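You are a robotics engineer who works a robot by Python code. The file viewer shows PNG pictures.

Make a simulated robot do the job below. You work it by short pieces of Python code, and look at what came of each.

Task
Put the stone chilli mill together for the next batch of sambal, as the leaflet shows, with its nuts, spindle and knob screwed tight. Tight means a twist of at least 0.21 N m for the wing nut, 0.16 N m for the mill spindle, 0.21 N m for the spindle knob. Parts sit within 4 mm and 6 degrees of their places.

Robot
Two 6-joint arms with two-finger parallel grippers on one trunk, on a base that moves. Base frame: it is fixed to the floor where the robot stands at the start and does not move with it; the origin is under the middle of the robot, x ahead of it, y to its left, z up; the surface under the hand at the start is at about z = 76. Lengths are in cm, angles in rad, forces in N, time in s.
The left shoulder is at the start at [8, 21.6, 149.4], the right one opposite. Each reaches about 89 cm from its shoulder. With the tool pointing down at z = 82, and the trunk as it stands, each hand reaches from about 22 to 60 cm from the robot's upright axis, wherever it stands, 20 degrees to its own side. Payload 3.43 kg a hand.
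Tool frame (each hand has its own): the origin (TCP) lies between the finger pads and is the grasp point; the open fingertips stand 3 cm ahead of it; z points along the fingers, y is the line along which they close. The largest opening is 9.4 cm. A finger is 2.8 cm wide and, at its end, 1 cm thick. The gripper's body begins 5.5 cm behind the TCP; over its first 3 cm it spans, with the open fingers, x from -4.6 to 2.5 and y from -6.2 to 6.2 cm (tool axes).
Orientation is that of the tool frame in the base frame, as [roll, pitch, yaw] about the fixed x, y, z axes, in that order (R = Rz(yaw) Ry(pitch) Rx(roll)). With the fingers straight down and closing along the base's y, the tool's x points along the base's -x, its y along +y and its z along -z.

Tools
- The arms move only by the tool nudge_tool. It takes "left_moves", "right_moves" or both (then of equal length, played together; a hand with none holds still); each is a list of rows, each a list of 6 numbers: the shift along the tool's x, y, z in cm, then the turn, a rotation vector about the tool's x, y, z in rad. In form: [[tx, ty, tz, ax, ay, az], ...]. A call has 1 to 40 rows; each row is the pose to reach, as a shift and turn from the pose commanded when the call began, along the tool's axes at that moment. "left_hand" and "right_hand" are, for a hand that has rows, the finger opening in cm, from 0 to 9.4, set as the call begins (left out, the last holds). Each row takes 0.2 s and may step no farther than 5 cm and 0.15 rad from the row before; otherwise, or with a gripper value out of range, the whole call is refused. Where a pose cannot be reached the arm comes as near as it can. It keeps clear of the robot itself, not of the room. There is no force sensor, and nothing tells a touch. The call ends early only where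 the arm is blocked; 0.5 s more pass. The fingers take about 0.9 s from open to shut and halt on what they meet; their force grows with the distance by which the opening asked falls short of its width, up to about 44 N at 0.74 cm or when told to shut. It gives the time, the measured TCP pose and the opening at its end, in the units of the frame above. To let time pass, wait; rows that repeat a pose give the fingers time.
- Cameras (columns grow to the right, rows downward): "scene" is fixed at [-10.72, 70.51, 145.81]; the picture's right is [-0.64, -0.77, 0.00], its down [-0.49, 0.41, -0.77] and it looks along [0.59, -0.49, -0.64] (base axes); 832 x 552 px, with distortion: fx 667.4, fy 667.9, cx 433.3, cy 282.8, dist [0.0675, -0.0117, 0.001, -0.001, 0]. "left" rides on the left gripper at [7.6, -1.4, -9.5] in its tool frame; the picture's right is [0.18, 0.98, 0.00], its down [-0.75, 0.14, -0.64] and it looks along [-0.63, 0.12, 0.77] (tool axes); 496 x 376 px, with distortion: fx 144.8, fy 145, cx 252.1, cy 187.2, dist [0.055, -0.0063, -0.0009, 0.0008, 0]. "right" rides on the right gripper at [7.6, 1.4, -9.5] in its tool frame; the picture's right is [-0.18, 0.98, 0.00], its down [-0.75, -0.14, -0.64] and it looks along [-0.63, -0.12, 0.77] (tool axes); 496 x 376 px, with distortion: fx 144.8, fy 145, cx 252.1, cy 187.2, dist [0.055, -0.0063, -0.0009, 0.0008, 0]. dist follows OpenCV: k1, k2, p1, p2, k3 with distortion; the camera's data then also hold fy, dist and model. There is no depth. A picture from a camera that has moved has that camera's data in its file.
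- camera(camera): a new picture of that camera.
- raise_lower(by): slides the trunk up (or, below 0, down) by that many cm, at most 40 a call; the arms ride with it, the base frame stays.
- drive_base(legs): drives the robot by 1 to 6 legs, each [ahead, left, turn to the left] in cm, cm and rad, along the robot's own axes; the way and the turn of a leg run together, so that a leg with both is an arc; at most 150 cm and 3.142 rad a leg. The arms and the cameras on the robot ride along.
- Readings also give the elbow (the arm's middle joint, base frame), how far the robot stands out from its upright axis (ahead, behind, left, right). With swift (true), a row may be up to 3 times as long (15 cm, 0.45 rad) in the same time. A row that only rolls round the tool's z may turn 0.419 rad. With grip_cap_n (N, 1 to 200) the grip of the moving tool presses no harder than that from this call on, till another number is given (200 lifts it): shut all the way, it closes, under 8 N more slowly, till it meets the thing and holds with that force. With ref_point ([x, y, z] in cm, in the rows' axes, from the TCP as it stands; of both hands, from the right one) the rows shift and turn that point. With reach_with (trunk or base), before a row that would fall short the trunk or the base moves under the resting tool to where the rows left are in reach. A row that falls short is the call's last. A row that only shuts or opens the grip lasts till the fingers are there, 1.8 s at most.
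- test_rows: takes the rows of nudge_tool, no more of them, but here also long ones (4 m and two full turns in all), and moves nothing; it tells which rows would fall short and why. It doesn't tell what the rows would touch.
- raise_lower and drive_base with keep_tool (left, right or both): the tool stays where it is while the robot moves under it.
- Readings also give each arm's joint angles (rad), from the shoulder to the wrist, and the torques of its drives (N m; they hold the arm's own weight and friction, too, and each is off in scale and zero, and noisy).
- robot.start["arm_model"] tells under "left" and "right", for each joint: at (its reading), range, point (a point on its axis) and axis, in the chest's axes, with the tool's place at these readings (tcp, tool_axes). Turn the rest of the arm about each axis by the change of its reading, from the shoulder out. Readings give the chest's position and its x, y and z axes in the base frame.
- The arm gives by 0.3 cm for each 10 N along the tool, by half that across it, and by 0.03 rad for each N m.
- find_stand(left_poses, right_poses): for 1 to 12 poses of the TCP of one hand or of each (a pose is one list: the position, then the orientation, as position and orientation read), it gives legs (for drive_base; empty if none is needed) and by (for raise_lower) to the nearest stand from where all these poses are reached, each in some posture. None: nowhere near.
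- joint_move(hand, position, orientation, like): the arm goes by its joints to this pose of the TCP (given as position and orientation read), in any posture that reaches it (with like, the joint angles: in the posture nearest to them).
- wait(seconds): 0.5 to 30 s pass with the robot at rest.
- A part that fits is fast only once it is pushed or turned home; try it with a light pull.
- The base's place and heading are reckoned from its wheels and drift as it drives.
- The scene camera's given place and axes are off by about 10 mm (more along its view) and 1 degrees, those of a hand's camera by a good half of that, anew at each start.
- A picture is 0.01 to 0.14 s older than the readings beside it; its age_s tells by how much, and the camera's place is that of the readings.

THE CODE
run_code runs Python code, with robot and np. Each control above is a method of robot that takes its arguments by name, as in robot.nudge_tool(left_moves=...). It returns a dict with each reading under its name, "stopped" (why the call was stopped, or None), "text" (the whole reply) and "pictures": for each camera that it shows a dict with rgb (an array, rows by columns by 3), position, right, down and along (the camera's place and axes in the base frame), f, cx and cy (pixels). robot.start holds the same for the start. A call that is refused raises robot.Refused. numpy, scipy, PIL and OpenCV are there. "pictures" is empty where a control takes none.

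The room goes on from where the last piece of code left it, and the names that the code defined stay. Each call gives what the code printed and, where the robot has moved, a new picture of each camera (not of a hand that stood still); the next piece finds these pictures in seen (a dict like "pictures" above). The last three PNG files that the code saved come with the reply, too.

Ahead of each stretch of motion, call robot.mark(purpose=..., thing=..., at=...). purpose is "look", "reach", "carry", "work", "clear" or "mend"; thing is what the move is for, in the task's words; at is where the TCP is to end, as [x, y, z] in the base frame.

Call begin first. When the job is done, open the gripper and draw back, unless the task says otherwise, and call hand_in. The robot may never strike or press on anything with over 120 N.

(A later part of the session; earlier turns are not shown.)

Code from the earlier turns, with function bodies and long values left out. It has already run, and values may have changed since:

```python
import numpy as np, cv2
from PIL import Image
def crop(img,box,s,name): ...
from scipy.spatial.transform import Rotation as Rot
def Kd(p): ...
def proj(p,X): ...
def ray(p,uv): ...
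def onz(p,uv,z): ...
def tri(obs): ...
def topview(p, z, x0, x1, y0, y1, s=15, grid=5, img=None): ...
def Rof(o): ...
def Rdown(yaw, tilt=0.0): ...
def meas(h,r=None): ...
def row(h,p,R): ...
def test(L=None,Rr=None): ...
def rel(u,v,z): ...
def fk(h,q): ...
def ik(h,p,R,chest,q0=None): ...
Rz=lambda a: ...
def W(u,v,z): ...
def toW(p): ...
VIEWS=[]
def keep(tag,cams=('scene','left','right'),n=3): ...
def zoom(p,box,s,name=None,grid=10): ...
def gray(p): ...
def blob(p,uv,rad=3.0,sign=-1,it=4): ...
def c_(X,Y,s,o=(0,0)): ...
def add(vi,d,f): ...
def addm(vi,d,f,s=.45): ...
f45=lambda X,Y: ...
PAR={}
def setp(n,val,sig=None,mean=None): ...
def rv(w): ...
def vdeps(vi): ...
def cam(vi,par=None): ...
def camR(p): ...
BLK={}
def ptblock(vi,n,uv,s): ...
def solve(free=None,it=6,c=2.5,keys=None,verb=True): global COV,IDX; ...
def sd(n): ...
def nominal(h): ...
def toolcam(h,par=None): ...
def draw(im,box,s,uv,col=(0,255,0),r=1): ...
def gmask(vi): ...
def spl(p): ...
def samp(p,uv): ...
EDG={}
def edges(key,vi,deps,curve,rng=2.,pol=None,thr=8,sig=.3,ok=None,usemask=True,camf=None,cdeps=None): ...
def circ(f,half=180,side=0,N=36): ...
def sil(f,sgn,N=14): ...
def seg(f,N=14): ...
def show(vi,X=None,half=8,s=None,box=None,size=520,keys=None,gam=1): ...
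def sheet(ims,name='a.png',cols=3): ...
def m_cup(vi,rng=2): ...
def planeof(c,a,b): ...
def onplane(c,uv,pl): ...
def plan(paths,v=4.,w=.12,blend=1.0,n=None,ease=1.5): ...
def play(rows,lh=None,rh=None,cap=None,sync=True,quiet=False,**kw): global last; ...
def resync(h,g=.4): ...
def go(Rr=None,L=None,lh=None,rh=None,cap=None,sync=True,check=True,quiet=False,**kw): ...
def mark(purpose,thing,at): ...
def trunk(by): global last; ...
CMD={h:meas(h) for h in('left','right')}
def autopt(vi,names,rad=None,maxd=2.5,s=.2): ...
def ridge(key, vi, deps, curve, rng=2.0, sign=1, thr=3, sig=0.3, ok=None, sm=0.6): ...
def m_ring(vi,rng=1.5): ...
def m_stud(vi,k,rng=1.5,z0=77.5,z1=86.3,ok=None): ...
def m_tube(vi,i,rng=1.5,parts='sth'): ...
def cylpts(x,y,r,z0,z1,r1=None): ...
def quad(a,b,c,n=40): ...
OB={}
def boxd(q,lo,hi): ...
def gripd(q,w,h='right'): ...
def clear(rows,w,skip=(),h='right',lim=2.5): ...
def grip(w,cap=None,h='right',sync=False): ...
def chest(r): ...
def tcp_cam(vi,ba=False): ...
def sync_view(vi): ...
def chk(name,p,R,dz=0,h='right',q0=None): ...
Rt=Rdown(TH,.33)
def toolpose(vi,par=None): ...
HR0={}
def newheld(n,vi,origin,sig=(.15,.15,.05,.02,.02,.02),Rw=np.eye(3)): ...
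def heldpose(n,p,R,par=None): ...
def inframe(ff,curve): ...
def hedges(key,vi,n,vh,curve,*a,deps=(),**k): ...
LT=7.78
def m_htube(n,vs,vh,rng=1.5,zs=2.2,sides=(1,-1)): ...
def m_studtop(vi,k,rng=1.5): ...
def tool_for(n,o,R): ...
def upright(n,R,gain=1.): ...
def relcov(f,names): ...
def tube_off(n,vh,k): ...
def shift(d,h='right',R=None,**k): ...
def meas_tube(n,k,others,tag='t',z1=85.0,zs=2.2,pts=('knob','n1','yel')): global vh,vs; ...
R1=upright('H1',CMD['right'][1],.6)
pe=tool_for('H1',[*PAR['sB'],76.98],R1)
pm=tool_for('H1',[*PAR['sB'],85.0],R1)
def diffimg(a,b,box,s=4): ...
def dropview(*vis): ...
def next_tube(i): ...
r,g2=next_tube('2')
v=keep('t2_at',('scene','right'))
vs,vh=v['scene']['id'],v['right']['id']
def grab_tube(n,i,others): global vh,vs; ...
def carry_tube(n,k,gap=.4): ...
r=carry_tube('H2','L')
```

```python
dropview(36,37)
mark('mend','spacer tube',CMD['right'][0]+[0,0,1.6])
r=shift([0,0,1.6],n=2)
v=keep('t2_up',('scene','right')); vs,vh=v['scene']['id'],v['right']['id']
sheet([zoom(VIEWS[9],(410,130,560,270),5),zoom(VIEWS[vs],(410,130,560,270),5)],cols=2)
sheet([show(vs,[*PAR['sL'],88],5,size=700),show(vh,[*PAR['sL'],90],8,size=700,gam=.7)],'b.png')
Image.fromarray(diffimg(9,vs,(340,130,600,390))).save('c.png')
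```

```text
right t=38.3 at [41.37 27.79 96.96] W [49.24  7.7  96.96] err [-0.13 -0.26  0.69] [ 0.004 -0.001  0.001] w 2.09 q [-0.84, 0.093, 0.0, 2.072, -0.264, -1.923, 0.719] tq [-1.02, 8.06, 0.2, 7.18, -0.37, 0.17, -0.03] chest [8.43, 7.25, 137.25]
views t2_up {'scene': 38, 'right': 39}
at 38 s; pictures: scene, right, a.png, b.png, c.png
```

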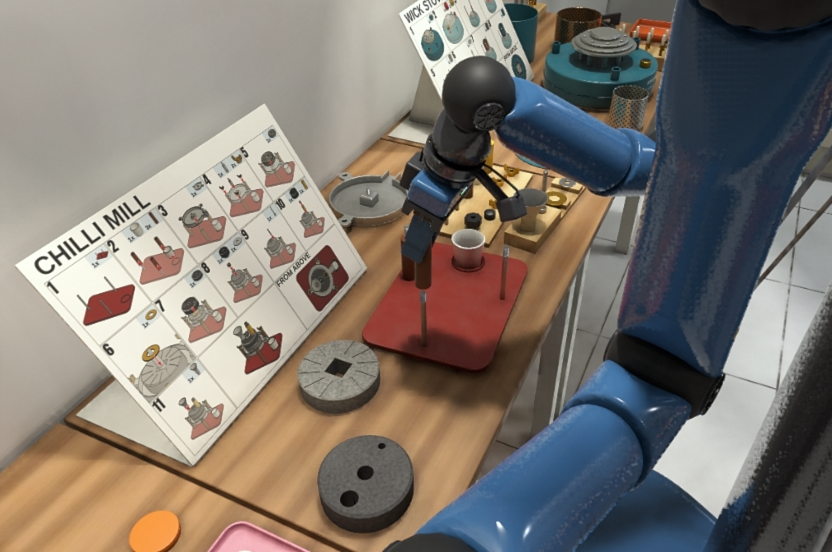

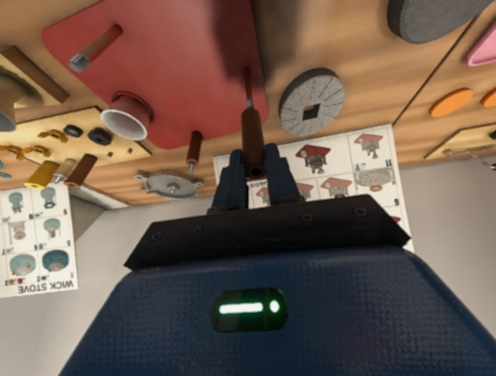

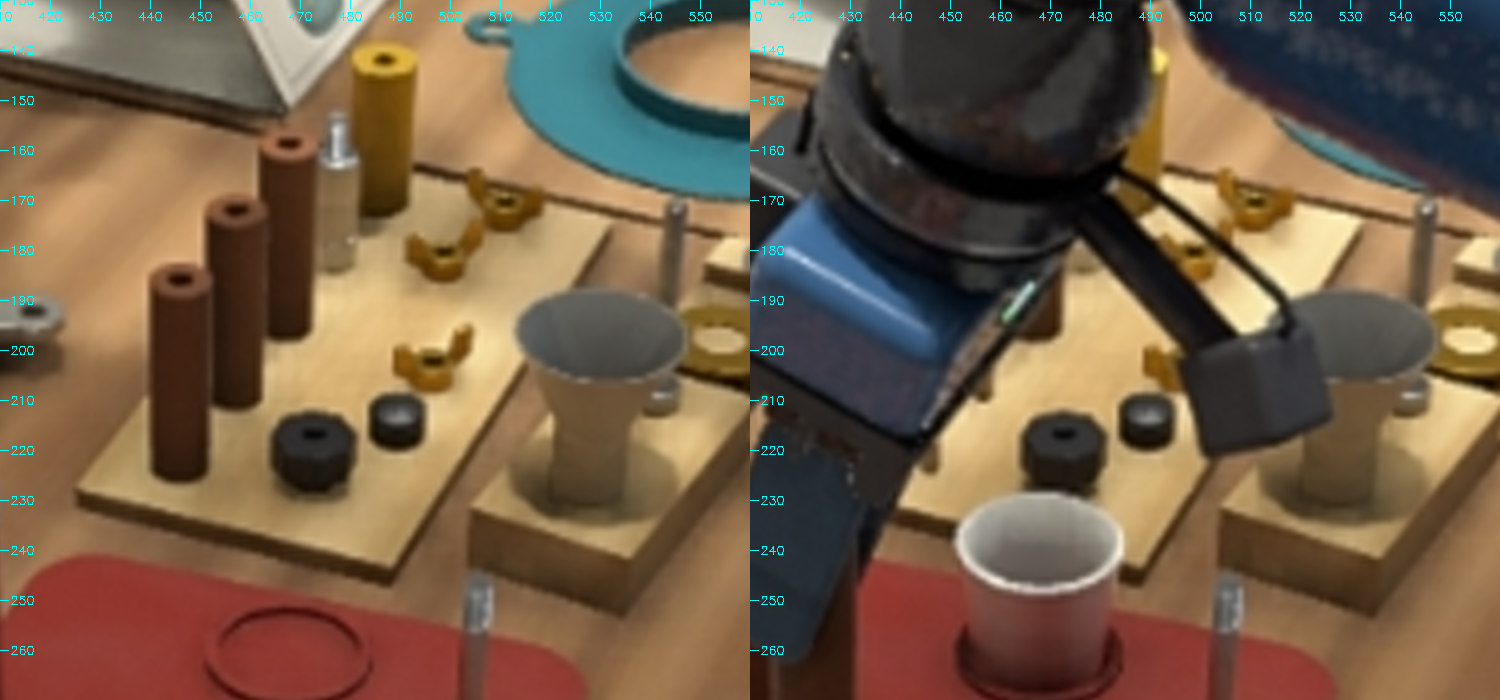

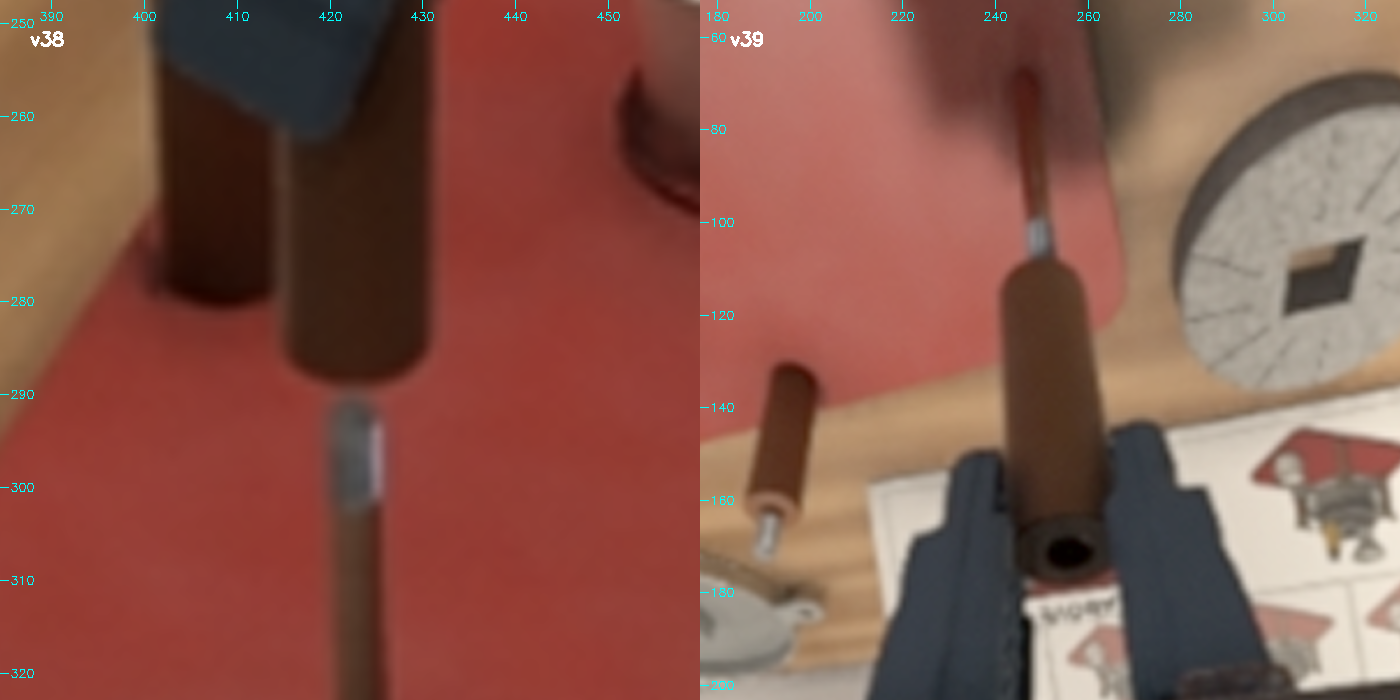

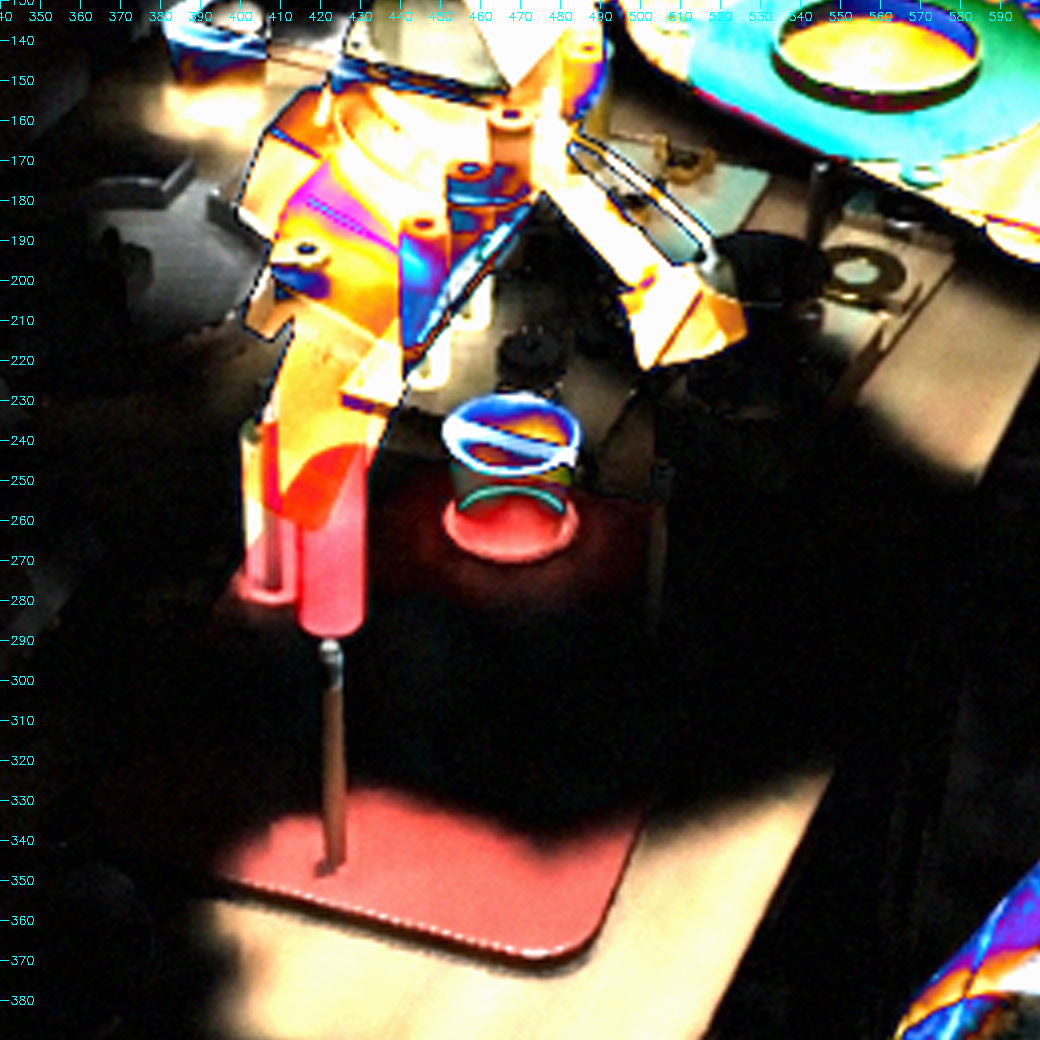

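```python
def m_square(vi,rng=2):
    Q=['Pq1','Pq2','Pq3','Pq4']
    for i in range(4):
        a,b=Q[i],Q[(i+1)%4]
        edges('sq%d'%i,vi,[a,b],seg(lambda P,a=a,b=b,c=Q[(i+2)%4]:(P[a]*.85+P[b]*.15,P[a]*.15+P[b]*.85,(P[a]+P[c])/2),8),rng,pol=(1,1,1),thr=6)
setp('low',[44.6,40.8,78.75,5.45]); setp('upp',[28.55,47.65,79.1,5.45])
def m_low(vi,rng=2): edges('low_t',vi,['low'],circ(lambda P:P['low'],N=60),rng,thr=6)
for it in range(3):
    for vi in(9,4,7,1,5,8): m_low(vi,2 if it else 3); m_square(vi,1.2)
    solve(['low','Pq1','Pq2','Pq3','Pq4'],verb=False)
print(PAR['low'],[PAR['Pq%d'%i] for i in(1,2,3,4)])
for it in range(3):
    m_low(vh); m_square(vh); m_stud(vh,'L',2,78,85.3); m_stud(vh,'F',2); m_studtop(vh,'F'); ridge('pan_rim',vh,['pan'],circ(lambda P:P['pan'],N=60),1.5,thr=1.5)
    solve(['v%d'%vh],verb=False)
p,R=toolpose(vh); print('v',PAR['v%d'%vh])
o=heldpose('H2',p,R)[0]+[0,0,-1.15]
newheld('H2b',vh,o,(.5,.5,.5,.05,.05,.02))
for it in range(4):
    m_htube('H2b',vs,vh,2.5 if it<2 else 1.5,zs=3); solve(['H2b'],verb=False)
solve(it=3); d=tube_off('H2b',vh,'L'); print(PAR['H2b'],PAR['v%d'%vh],PAR['sF'],PAR['sL'])
sheet([show(vs,[*PAR['sL'],88],5,size=700),show(vh,[*PAR['sL'],90],8,size=700,gam=.7)])
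sheet([show(vh,box=(40,0,360,220),size=1400)],'b.png')
```

```text
[44.608 40.682 78.419  5.462] [array([46.412, 40.003, 78.656]), array([43.936, 38.869, 78.639]), array([42.761, 41.324, 78.627]), array([45.227, 42.48 , 78.658])]
v [-0.001  0.001 -0.     0.035 -0.015  0.01 ]
rms 0.4 N 3481
bottom minus stud top, axis lean [ 0.015 -0.11   1.327 -0.016 -0.003] +- [0.022 0.015 0.038 0.006 0.004]
[ 0.401  0.148 -8.617  0.002 -0.016 -0.   ] [-0.     0.    -0.     0.04  -0.017 -0.004] [41.702 12.648] [41.733 28.161]
at 38 s; pictures: a.png, b.png
```

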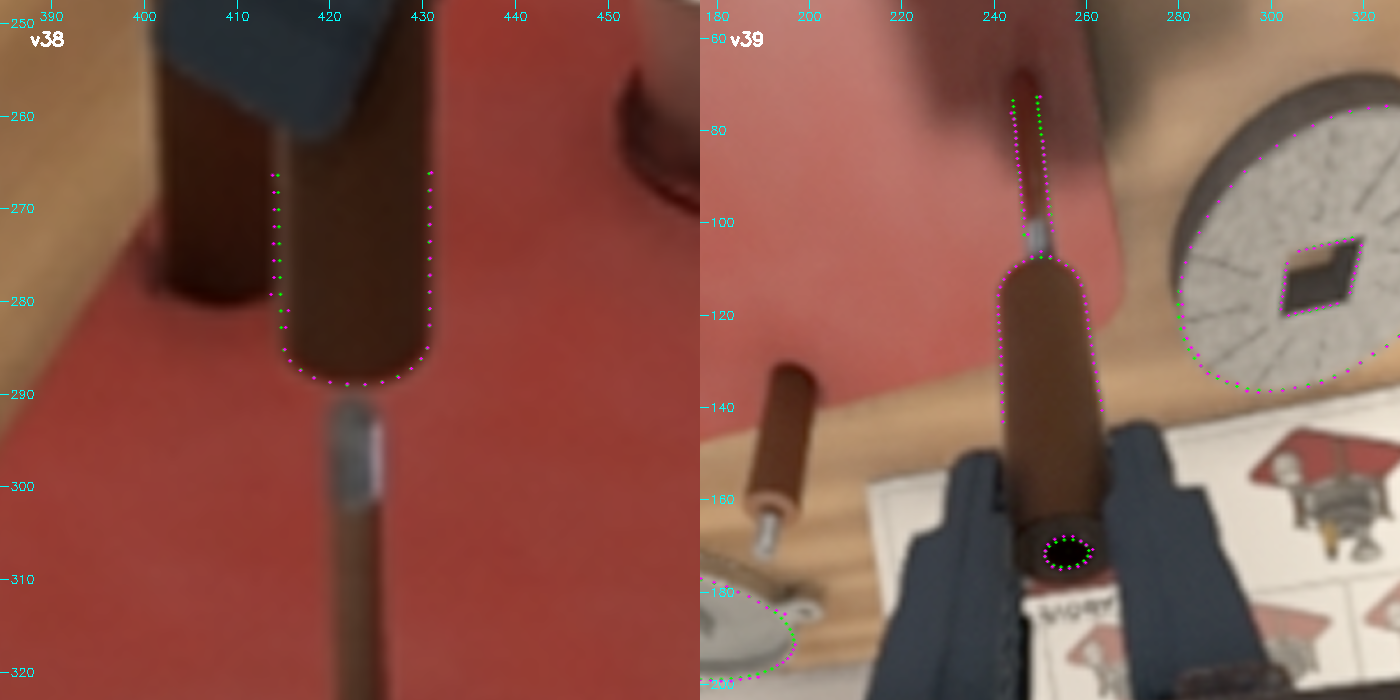

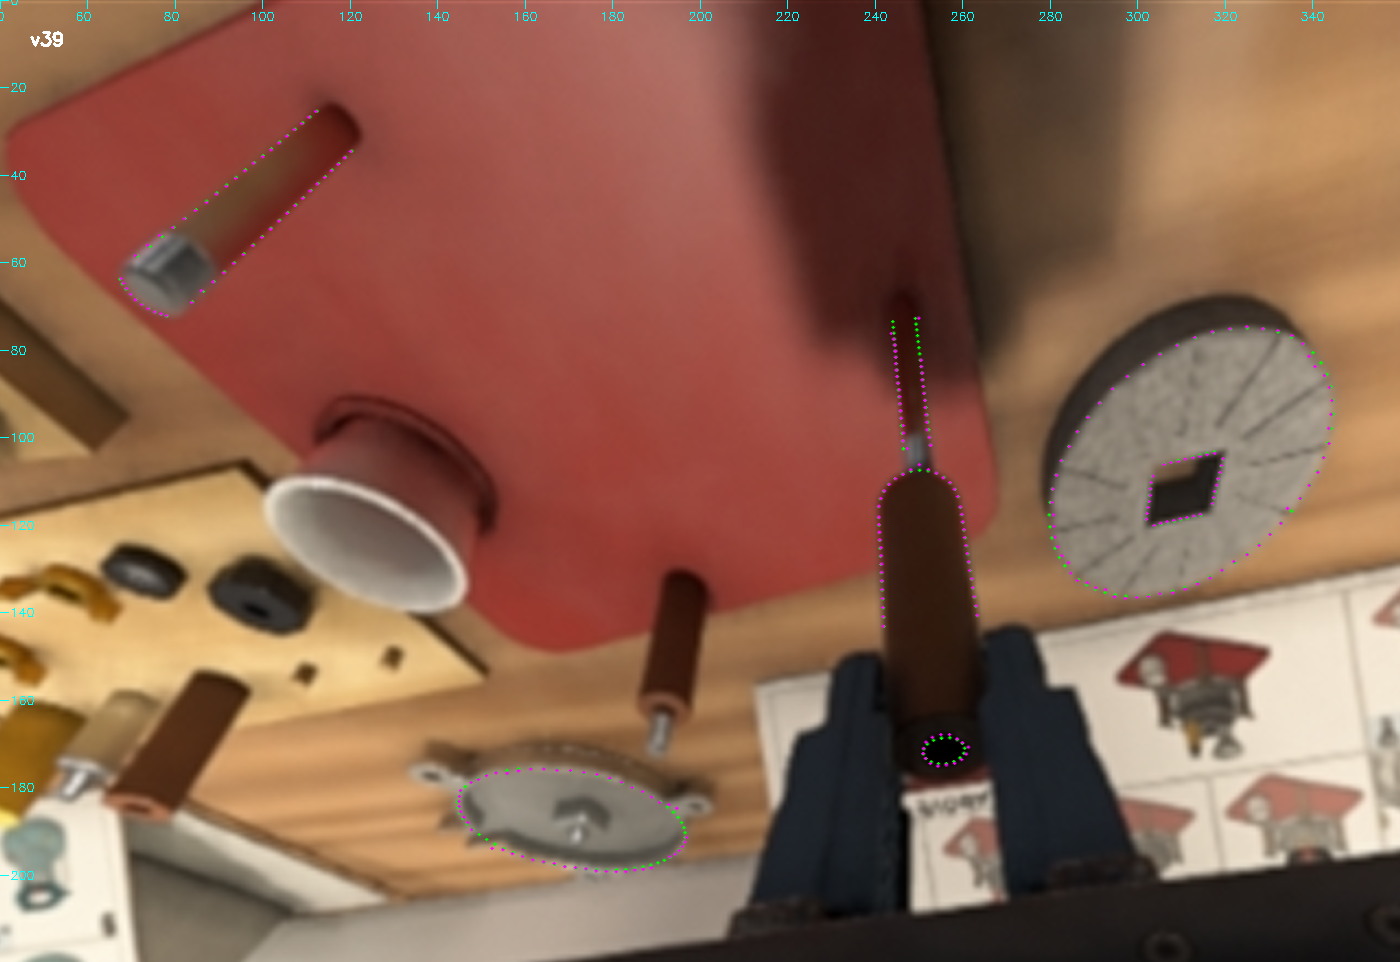

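```python
def m_htube(n,vs,vh,rng=1.5,zs=2.2,sides=(1,-1)):
    pol=(1,.7,.7)
    for sg in(1,-1): hedges('s%d'%sg,vh,n,vh,sil(lambda P:(0,0,1.056,.2,4.2),sg,14),rng,thr=4,pol=pol)
    hedges('b',vh,n,vh,circ(lambda P:(0,0,0,1.056),75,0,14),rng,thr=4,pol=pol)
    hedges('h',vh,n,vh,circ(lambda P:(0,0,LT,.42),N=16),1.2,pol=(1,1,1),thr=2,usemask=False)
    if vs is not None:
        for sg in sides: hedges('s%d'%sg,vs,n,vh,sil(lambda P:(0,0,1.056,.2,zs),sg,10),rng,thr=4,pol=pol)
        hedges('b',vs,n,vh,circ(lambda P:(0,0,0,1.056),75,0,12),rng,thr=4,pol=pol)
for it in range(2): m_htube('H2b',vs,vh,1.5,zs=3); solve(['H2b','v%d'%vh],verb=False)
d=tube_off('H2b',vh,'L')
def meas_tube(n,k,extra,tag='t',z1=85.0,zs=2.2):
    global vs,vh
    v=keep(tag,('scene','right')); vs,vh=v['scene']['id'],v['right']['id']
    for it in range(4):
        extra(vh); m_stud(vh,k,2 if it==0 else 1.5,z0=78,z1=z1); m_htube(n,vs,vh,2.5 if it<2 else 1.5,zs); solve([n,'v%d'%vh],verb=False)
    solve([n,'v%d'%vh,'s'+k,'stud'],verb=False)
    d=tube_off(n,vh,k); print('held',PAR[n],'v',PAR['v%d'%vh],'tool-cmd',toolpose(vh)[0]-CMD['right'][0])
    sheet([show(vs,[*PAR['s'+k],87],4,size=600),show(vh,[*PAR['s'+k],89],7,size=600,gam=.7)])
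    return d
def exL(vi): m_low(vi); m_square(vi); m_stud(vi,'F',2)
sync_view(vh)
R1=upright('H2b',CMD['right'][1],.7); p1=tool_for('H2b',[*PAR['sL'],PAR['stud'][1]+.25],R1)
mark('carry','spacer tube',p1-[0,0,10.2])
r=go([(p1,R1)],n=3,sync=False)
d=meas_tube('H2b','L',exL,zs=3)
```

```text
bottom minus stud top, axis lean [-0.002 -0.117  1.348 -0.018 -0.003] +- [0.018 0.013 0.027 0.005 0.003]
sync [-0.16 -0.16  0.54] [ 0.003 -0.001  0.001]
right t=39.2 at [41.7  28.14 95.84] W [49.69  7.88 95.84] err [0.25 0.11 0.13] [ 0.001  0.001 -0.001] w 2.09 q [-0.831, 0.091, 0.0, 2.037, -0.248, -1.894, 0.728] tq [-0.81, 7.41, 0.27, 7.98, -0.17, 0.02, -0.02] chest [8.47, 7.27, 137.26]
views t {'scene': 40, 'right': 41}
bottom minus stud top, axis lean [ 0.143  0.137  0.219 -0.008 -0.001] +- [0.015 0.012 0.026 0.003 0.003]
held [ 0.39   0.142 -8.589  0.002 -0.019  0.001] v [ 0.    -0.    -0.    -0.064 -0.075 -0.006] tool-cmd [ 0.128  0.136 -0.036]
at 39 s; pictures: scene, right, a.png
```

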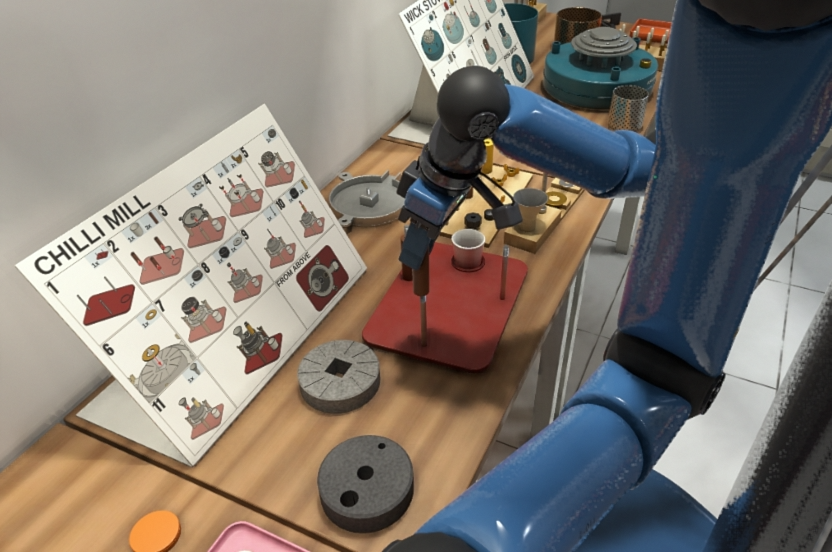

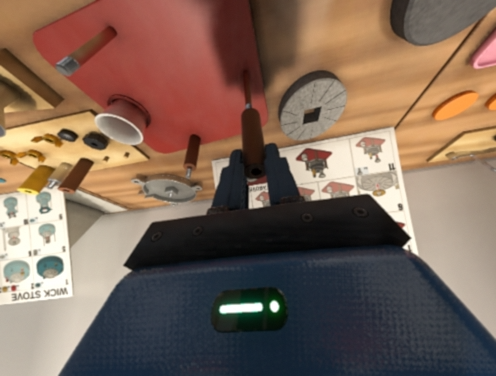

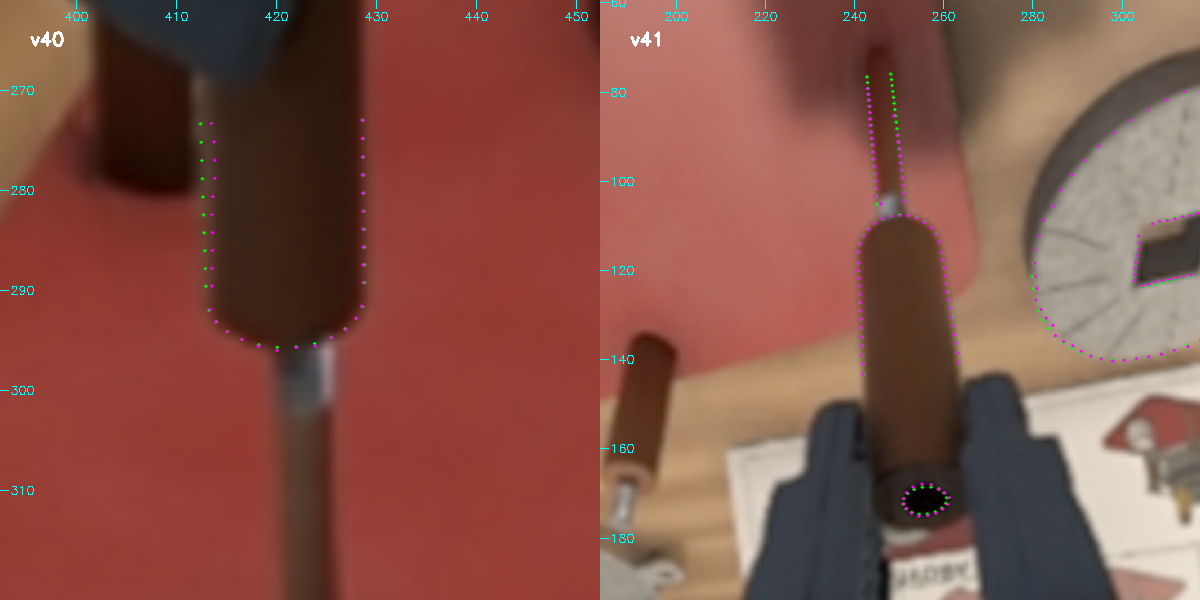

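```python
sync_view(vh)
p0,R0=CMD['right']; c=np.r_[-d[:2]*[.85,1],0]
r=play({'right':[(p0+c,R0),(p0+c-[0,0,.15],R0),(p0+c-[0,0,.4],R0),(p0+c-[0,0,.75],R0)]},sync=False)
d=meas_tube('H2b','L',exL,z1=84.3,zs=3)
```

```text
sync [ 0.13  0.14 -0.04] [ 0.    -0.001 -0.002]
right t=40.4 at [41.36 27.99 94.9 ] W [49.31  7.89 94.9 ] err [-0.1  -0.04 -0.02] [ 0.001  0.002 -0.   ] w 2.09 q [-0.834, 0.075, 0.0, 2.026, -0.248, -1.869, 0.737] tq [-0.31, 7.9, 0.29, 7.57, -0.14, -0.02, -0.06] chest [8.47, 7.27, 137.26]
views t {'scene': 42, 'right': 43}
bottom minus stud top, axis lean [-0.074 -0.083 -0.612 -0.011 -0.003] +- [0.014 0.011 0.026 0.003 0.002]
held [ 0.387  0.144 -8.583  0.003 -0.021  0.001] v [-0.    -0.001 -0.001  0.041 -0.164 -0.027] tool-cmd [-0.103 -0.088 -0.087]
at 40 s; pictures: scene, right, a.png
```

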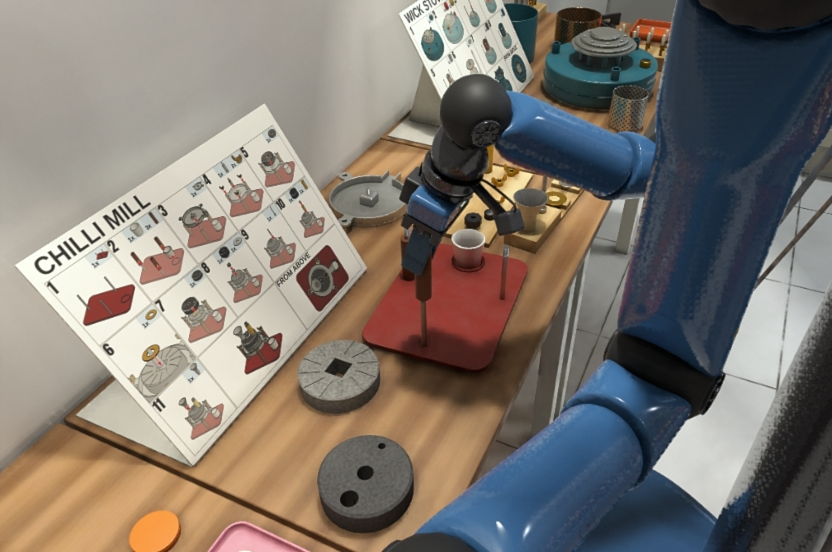

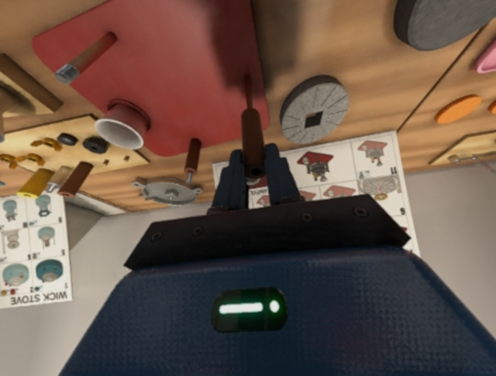

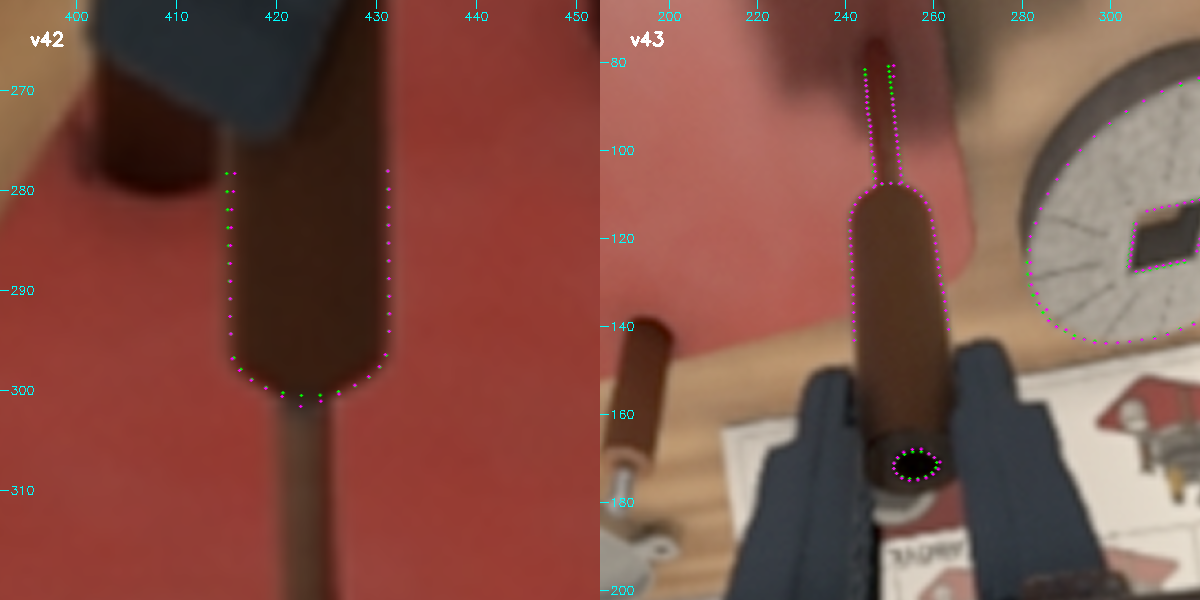

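```python
def sync_view(vi,g=1.):
    h=VIEWS[vi]['cam']; p,R=toolpose(vi)
    dr=Rot.from_matrix(R@CMD[h][1].T).as_rotvec(); print('sync',(p-CMD[h][0]).round(2),dr.round(4))
    CMD[h]=(CMD[h][0]+np.array(g)*(p-CMD[h][0]),rv(.5*dr)@CMD[h][1])
def slide_tube(n,k):
    sync_view(vh,[.5,.5,.8])
    R1=upright(n,CMD['right'][1],.7)
    pe=tool_for(n,[*PAR['s'+k],77.05],R1); pm=tool_for(n,[*PAR['s'+k],85.0],R1)
    mark('carry','spacer tube',pe)
    return go([(pm,R1),(pe,R1)],v=[1,1.8],sync=False)
r=slide_tube('H2b','L')
```

```text
sync [-0.1  -0.09 -0.09] [ 0.    -0.002  0.002]
right t=42.5 at [41.65 28.1  85.78] W [49.62  7.87 85.78] err [0.15 0.06 0.14] [ 0.     0.002 -0.002] w 2.09 q [-0.829, 0.012, 0.0, 1.805, -0.227, -1.593, 0.801] tq [-0.8, 7.29, 0.17, 9.2, -0.13, 0.21, -0.03] chest [8.47, 7.25, 137.26]
at 42 s; pictures: scene, right
```

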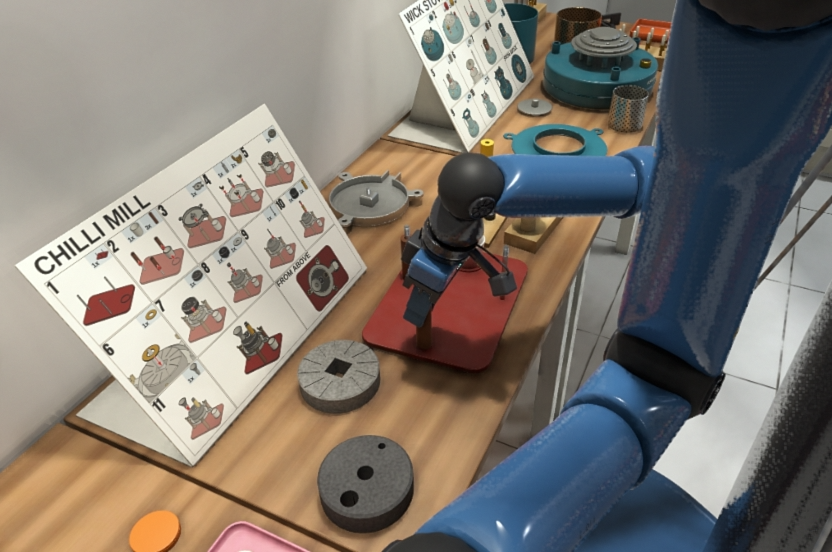

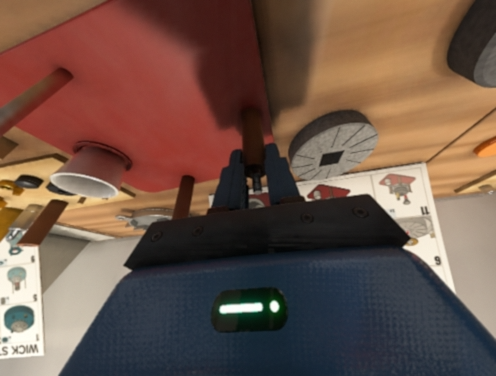

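```python
OB['tube2']=cylpts(*PAR['sL'],1.06,77,84.7)
r,g3=next_tube('3')
v=keep('t3_at',('scene','right')); vs,vh=v['scene']['id'],v['right']['id']
for it in range(3):
    autopt(vh,['knob','n1','n2','n3','yel'],s=.35,maxd=4)
    m_tube(vh,'3',2,'sbh')
    solve(['v%d'%vh],verb=False)
print(toolpose(vh)[0]-g3,(np.r_[PAR['T3'],84]-toolpose(vh)[0])@toolpose(vh)[1],(np.r_[PAR['T3'],77]-toolpose(vh)[0])@toolpose(vh)[1])
```

```text
right t=43.2 at [41.65 28.12 85.77] W [49.63  7.88 85.77] err [0.15 0.08 0.13] [ 0.     0.002 -0.002] w 3.11 q [-0.829, 0.012, 0.0, 1.803, -0.227, -1.593, 0.801] tq [-0.7, 6.84, 0.16, 8.73, -0.24, 0.16, -0.01] chest [8.46, 7.27, 137.26]
clearance {('studL', 'tip'): (1.06, 1), ('studL', 'finger'): (1.1, 0), ('tube2', 'tip'): (0.49, 0), ('tube2', 'finger'): (1.35, 0), ('tube3', 'tip'): (0.4, 14), ('tube3', 'finger'): (0.4, 15), ('spindle', 'finger'): (0.86, 16)}
right t=47.0 at [66.84 -3.21 84.24] W [ 59.22 -31.16  84.24] err [ 0.09 -0.06 -0.11] [0.004 0.004 0.005] w 3.11 q [0.356, 0.014, 0.0, 1.752, 0.119, -1.459, -0.356] tq [-1.36, 7.02, 0.21, 8.77, 0.08, 0.32, 0.05] chest [8.48, 7.25, 137.26]
views t3_at {'scene': 44, 'right': 45}
45 knob [ 1.48 -1.7 ]; 45 n1 [1.63 3.71]; 45 n2 [ 0.31 -0.14]; 45 n3 [-0.12  0.07]; 45 yel [-0.05  0.52]; 
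45 knob [-0.15 -0.41]; 45 n1 [1.18 4.7 ]; 45 n2 [0.35 0.08]; 45 n3 [0.2  0.21]; 45 yel [-0.06  0.25]; 
45 knob [-0.15 -0.39]; 45 n1 [1.17 4.72]; 45 n2 [0.34 0.1 ]; 45 n3 [0.19 0.22]; 45 yel [-0.07  0.26]; 
[ 0.051  0.084 -0.078] [-0.119 -0.056  0.328] [ 2.151 -0.067  6.949]
at 47 s; pictures: scene, right
```

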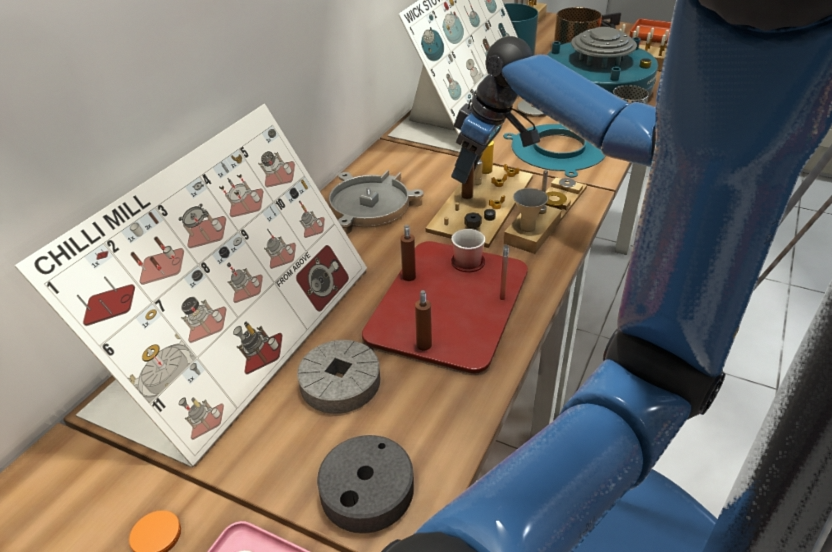

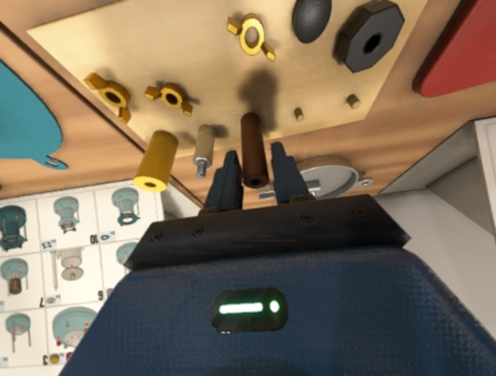

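```python
for k in [k for k in BLK if k[0]=='p' and k[2]=='n1' and k[1]>=21]: BLK.pop(k)
sync_view(vh,.6)
grip(0,cap=30)
v=keep('grip',('scene','right')); vs,vh=v['scene']['id'],v['right']['id']
for it in range(2):
    autopt(vh,['knob','n2','n3','yel'],s=.35,maxd=4); solve(['v%d'%vh],verb=False)
newheld('H3',vh,[*PAR['T3'],PAR['tube'][2]])
for it in range(3):
    m_htube('H3',vs,vh); solve(['H3','v%d'%vh],verb=False)
print(PAR['H3']); sync_view(vh,.3)
p0,R0=CMD['right']
mark('carry','spacer tube',[*PAR['sF'],84.5])
r=play({'right':[(p0+[0,0,z],R0) for z in(.25,.65,1.15,1.8,2.8)]},sync=False)
v=keep('lift',('scene','right')); 
sheet([zoom(VIEWS[vh],(220,95,290,200),7),zoom(v['right'],(220,95,290,200),7)])
```

```text
sync [ 0.05  0.08 -0.08] [0.001 0.001 0.006]
right t=48.3 at [66.84 -3.19 84.23] W [ 59.23 -31.14  84.23] err [ 0.06 -0.09 -0.07] [0.002 0.003 0.002] w 2.15 q [0.356, 0.014, 0.0, 1.752, 0.119, -1.461, -0.356] tq [-0.78, 7.27, 0.17, 8.67, 0.23, 0.23, -0.02] chest [8.47, 7.26, 137.26]
views grip {'scene': 46, 'right': 47}
47 knob [ 1.33 -1.23]; 47 n2 [0.16 0.21]; 47 n3 [-0.35  0.41]; 47 yel [-0.42  0.77]; 
47 knob [-0.05 -0.48]; 47 n2 [0.29 0.12]; 47 n3 [0.06 0.24]; 47 yel [-0.3   0.24]; 
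[ 0.218  0.081 -7.521 -0.004  0.005 -0.   ]
sync [-0.    0.06 -0.06] [-0.     0.001  0.003]
right t=49.7 at [66.86 -2.86 87.12] W [ 59.39 -30.85  87.12] err [0.08 0.22 0.04] [0.003 0.003 0.   ] w 2.15 q [0.349, 0.024, 0.0, 1.831, 0.115, -1.546, -0.339] tq [-1.07, 7.57, 0.31, 8.26, 0.22, 0.28, -0.04] chest [8.46, 7.26, 137.26]
views lift {'scene': 48, 'right': 49}
at 50 s; pictures: scene, right, a.png
```

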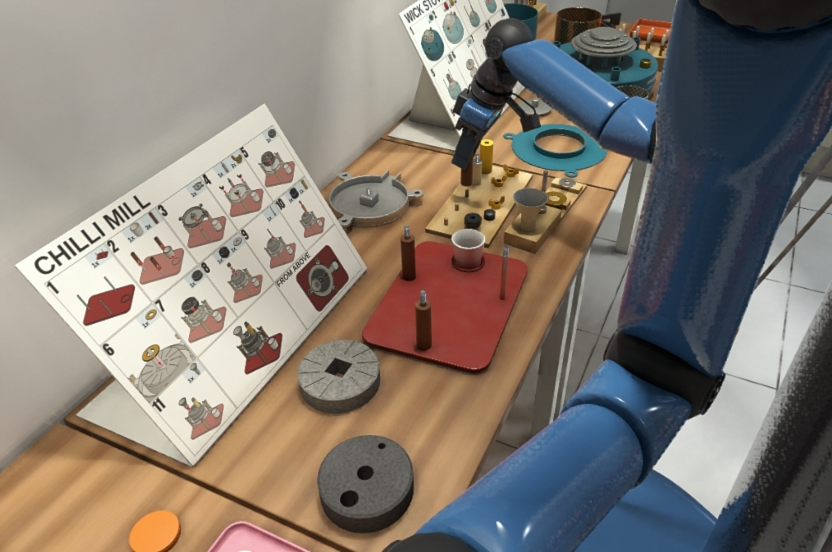

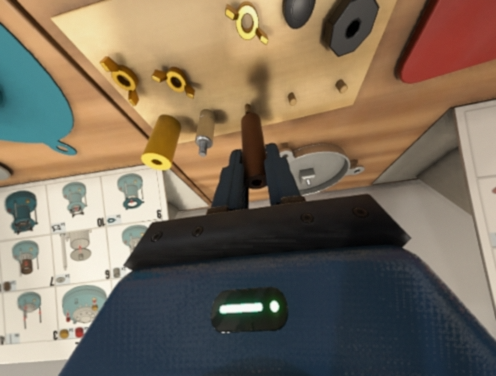

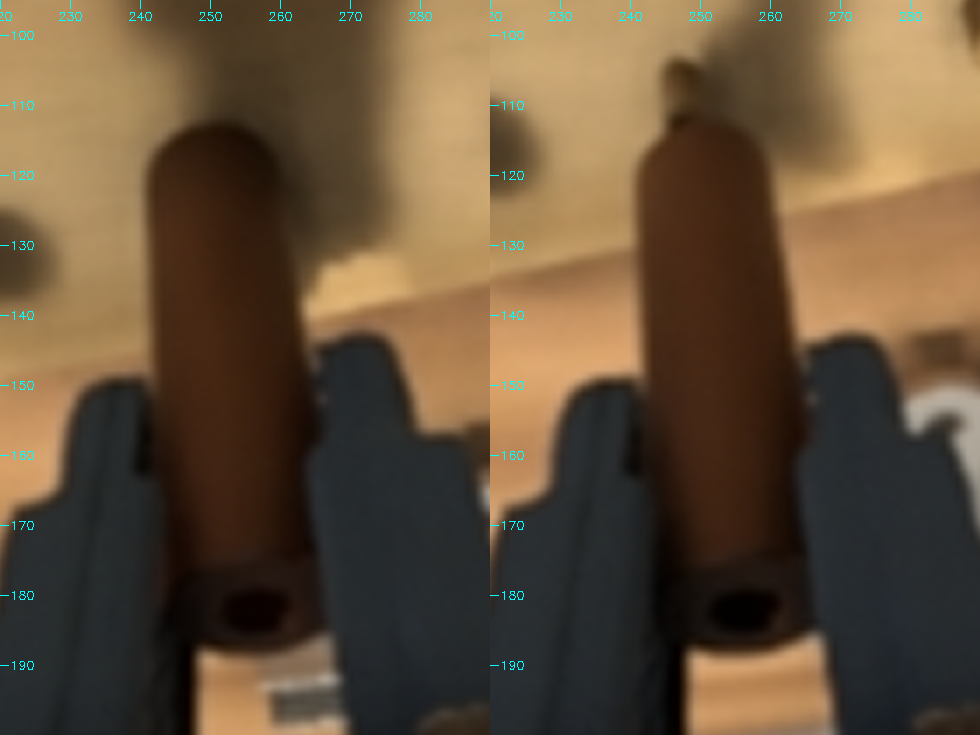

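```python
def exF(vi):
    m_stud(vi,'B',1.5,85,86.5); autopt(vi,['knob'],s=.5); m_low(vi); m_square(vi)
R1=upright('H3',CMD['right'][1],.7); p0=CMD['right'][0]; pB=tool_for('H3',[*PAR['sF'],PAR['stud'][1]+.3],R1)
path=[(p0+(pB-p0)*[.1,.1,0]+[0,0,pB[2]-p0[2]+.9],R1),(pB+[0,0,.9]+(p0-pB)*[.04,.04,0],R1),(pB,R1)]
r=go(path,v=[4,4.5,.8],sync=False)
if r: d=meas_tube('H3','F',exF)
```

```text
right t=52.4 at [41.51 12.34 94.98] W [42.84 -6.36 94.98] err [ 0.06 -0.21  0.3 ] [0.    0.006 0.   ] w 2.15 q [-0.609, -0.33, 0.0, 2.414, -0.187, -1.805, 0.536] tq [-0.18, 2.04, 0.19, 8.1, -0.08, 0.29, -0.1] chest [8.46, 7.25, 137.26]
views t {'scene': 50, 'right': 51}
51 knob [ 0.38 -0.51]; 
51 knob [ 0.36 -0.25]; 
51 knob [ 0.35 -0.25]; 
51 knob [ 0.35 -0.25]; 
bottom minus stud top, axis lean [ 0.117 -0.17   0.384  0.005  0.003] +- [0.017 0.012 0.027 0.004 0.002]
held [ 0.215  0.087 -7.519 -0.004  0.005 -0.   ] v [ 0.    -0.001 -0.001  0.052  0.009  0.005] tool-cmd [ 0.147 -0.159  0.084]
at 52 s; pictures: scene, right, a.png
```

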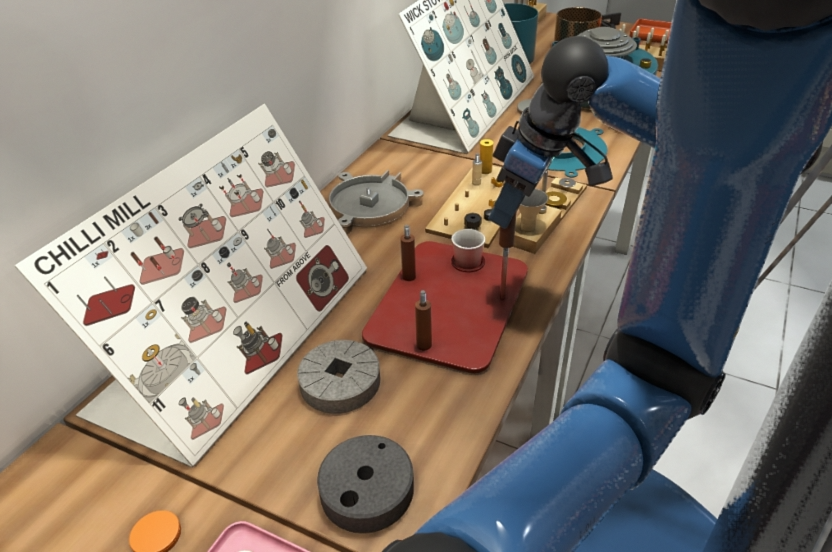

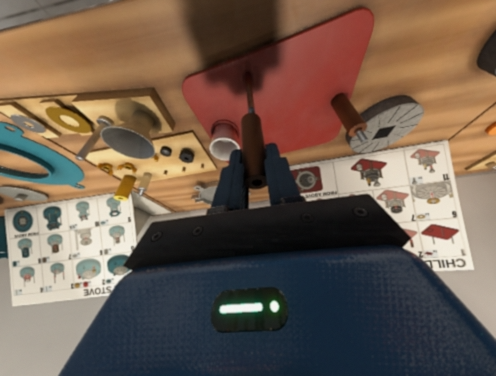

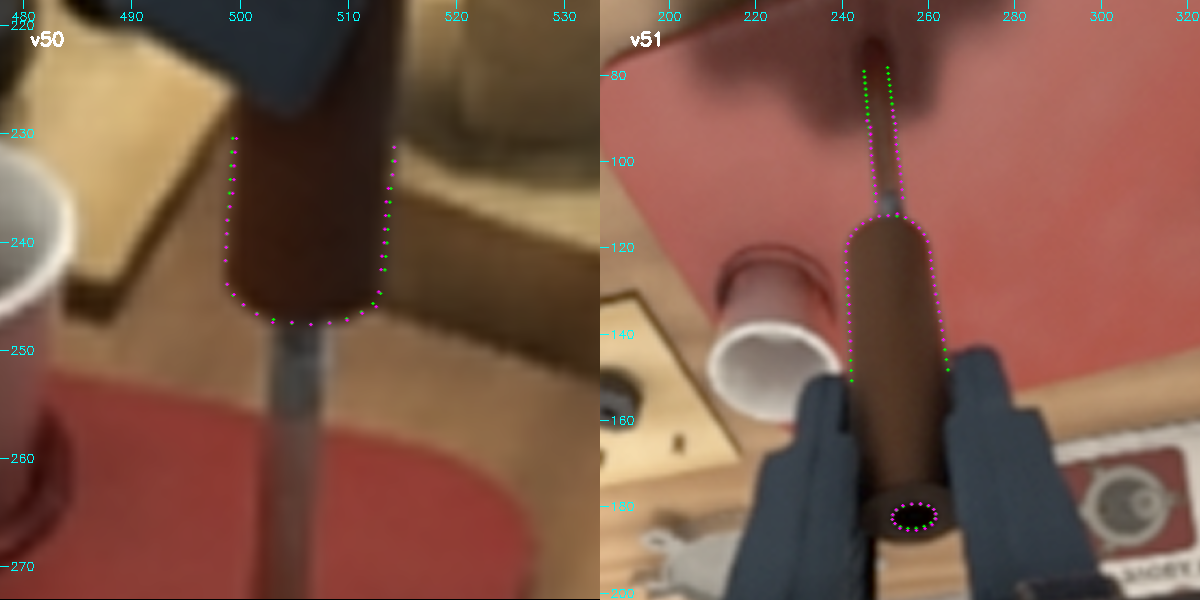

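```python
p0,R0=CMD['right']; c=np.r_[-d[:2]*.6,0]
r=play({'right':[(p0+c-[0,0,z],R0) for z in(.05,.3,.6,.95)]},sync=False)
d=meas_tube('H3','F',exF,z1=84.3)
```

```text
right t=53.4 at [41.53 12.79 94.5 ] W [43.04 -5.96 94.5 ] err [0.15 0.14 0.77] [-0.     0.001  0.   ] w 2.16 q [-0.623, -0.328, 0.0, 2.398, -0.194, -1.791, 0.548] tq [-1.95, -1.45, 0.18, -1.56, 1.1, -0.87, 0.13] chest [8.55, 7.2, 137.37]
views t {'scene': 52, 'right': 53}
53 knob [ 0.13 -0.39]; 
53 knob [ 0.21 -0.23]; 
53 knob [ 0.21 -0.23]; 
53 knob [ 0.21 -0.23]; 
bottom minus stud top, axis lean [-0.006  0.176  0.092 -0.     0.004] +- [0.017 0.012 0.026 0.003 0.002]
held [ 0.214  0.089 -7.517 -0.004  0.005 -0.   ] v [-0.001  0.     0.001  0.026  0.008  0.011] tool-cmd [0.056 0.089 0.738]
at 53 s; pictures: scene, right, a.png
```

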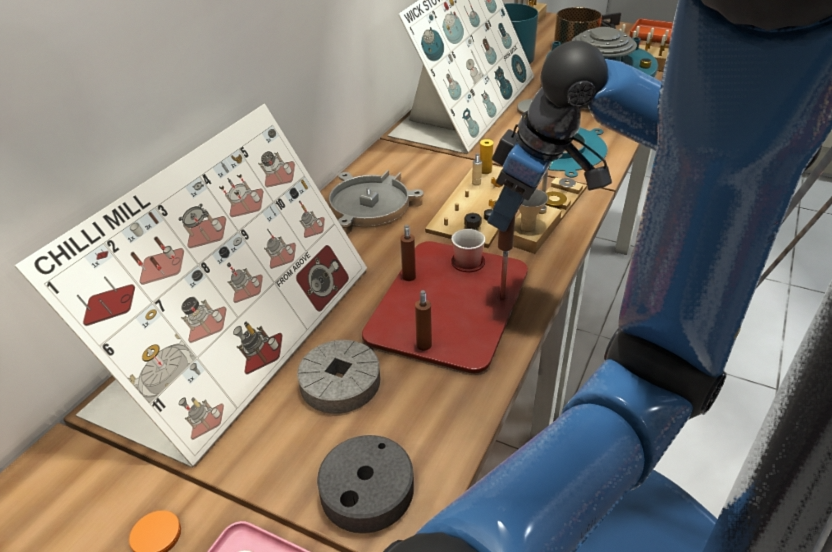

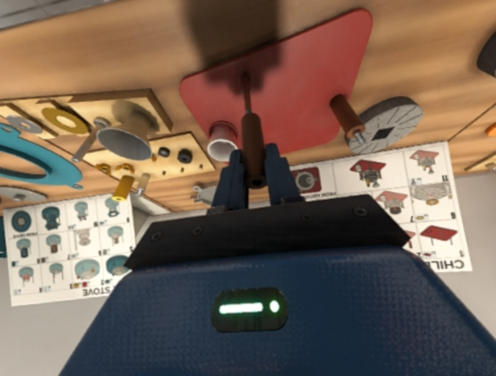

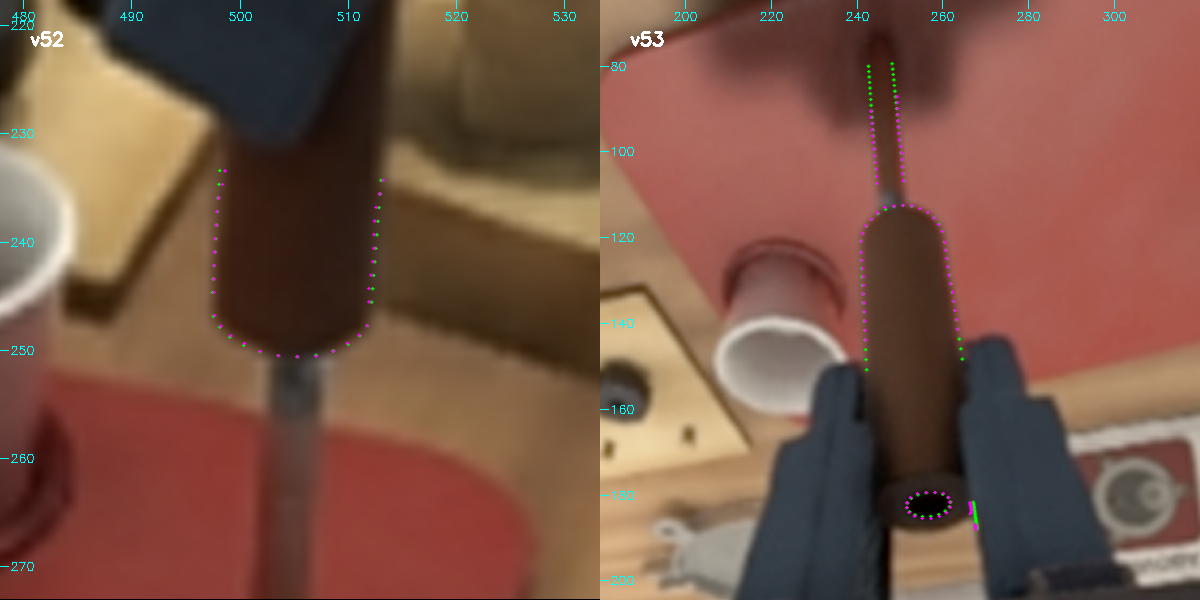

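```python
p0,R0=CMD['right']
mark('mend','spacer tube',p0+[0,-.1,.7])
r=play({'right':[(p0+[0,0,.5],R0),(p0+[0,-.1,.7],R0)]},sync=False)
d=meas_tube('H3','F',exF,z1=84.3)
```

```text
right t=54.0 at [41.54 12.61 94.48] W [42.98 -6.13 94.48] err [0.16 0.06 0.05] [0.007 0.002 0.001] w 2.11 q [-0.616, -0.335, 0.0, 2.407, -0.185, -1.785, 0.546] tq [-0.13, 1.17, 0.27, 6.97, -0.18, -0.39, -0.1] chest [8.7, 7.41, 137.36]
views t {'scene': 54, 'right': 55}
55 knob [ 0.68 -0.36]; 
55 knob [ 0.43 -0.1 ]; 
55 knob [ 0.39 -0.1 ]; 
55 knob [ 0.38 -0.1 ]; 
bottom minus stud top, axis lean [-0.011  0.174  0.095  0.002 -0.005] +- [0.016 0.011 0.026 0.003 0.002]
held [ 0.214  0.088 -7.514 -0.004  0.006 -0.001] v [-0.001 -0.    -0.001  0.125 -0.015 -0.048] tool-cmd [0.067 0.119 0.038]
at 54 s; pictures: scene, a.png
```

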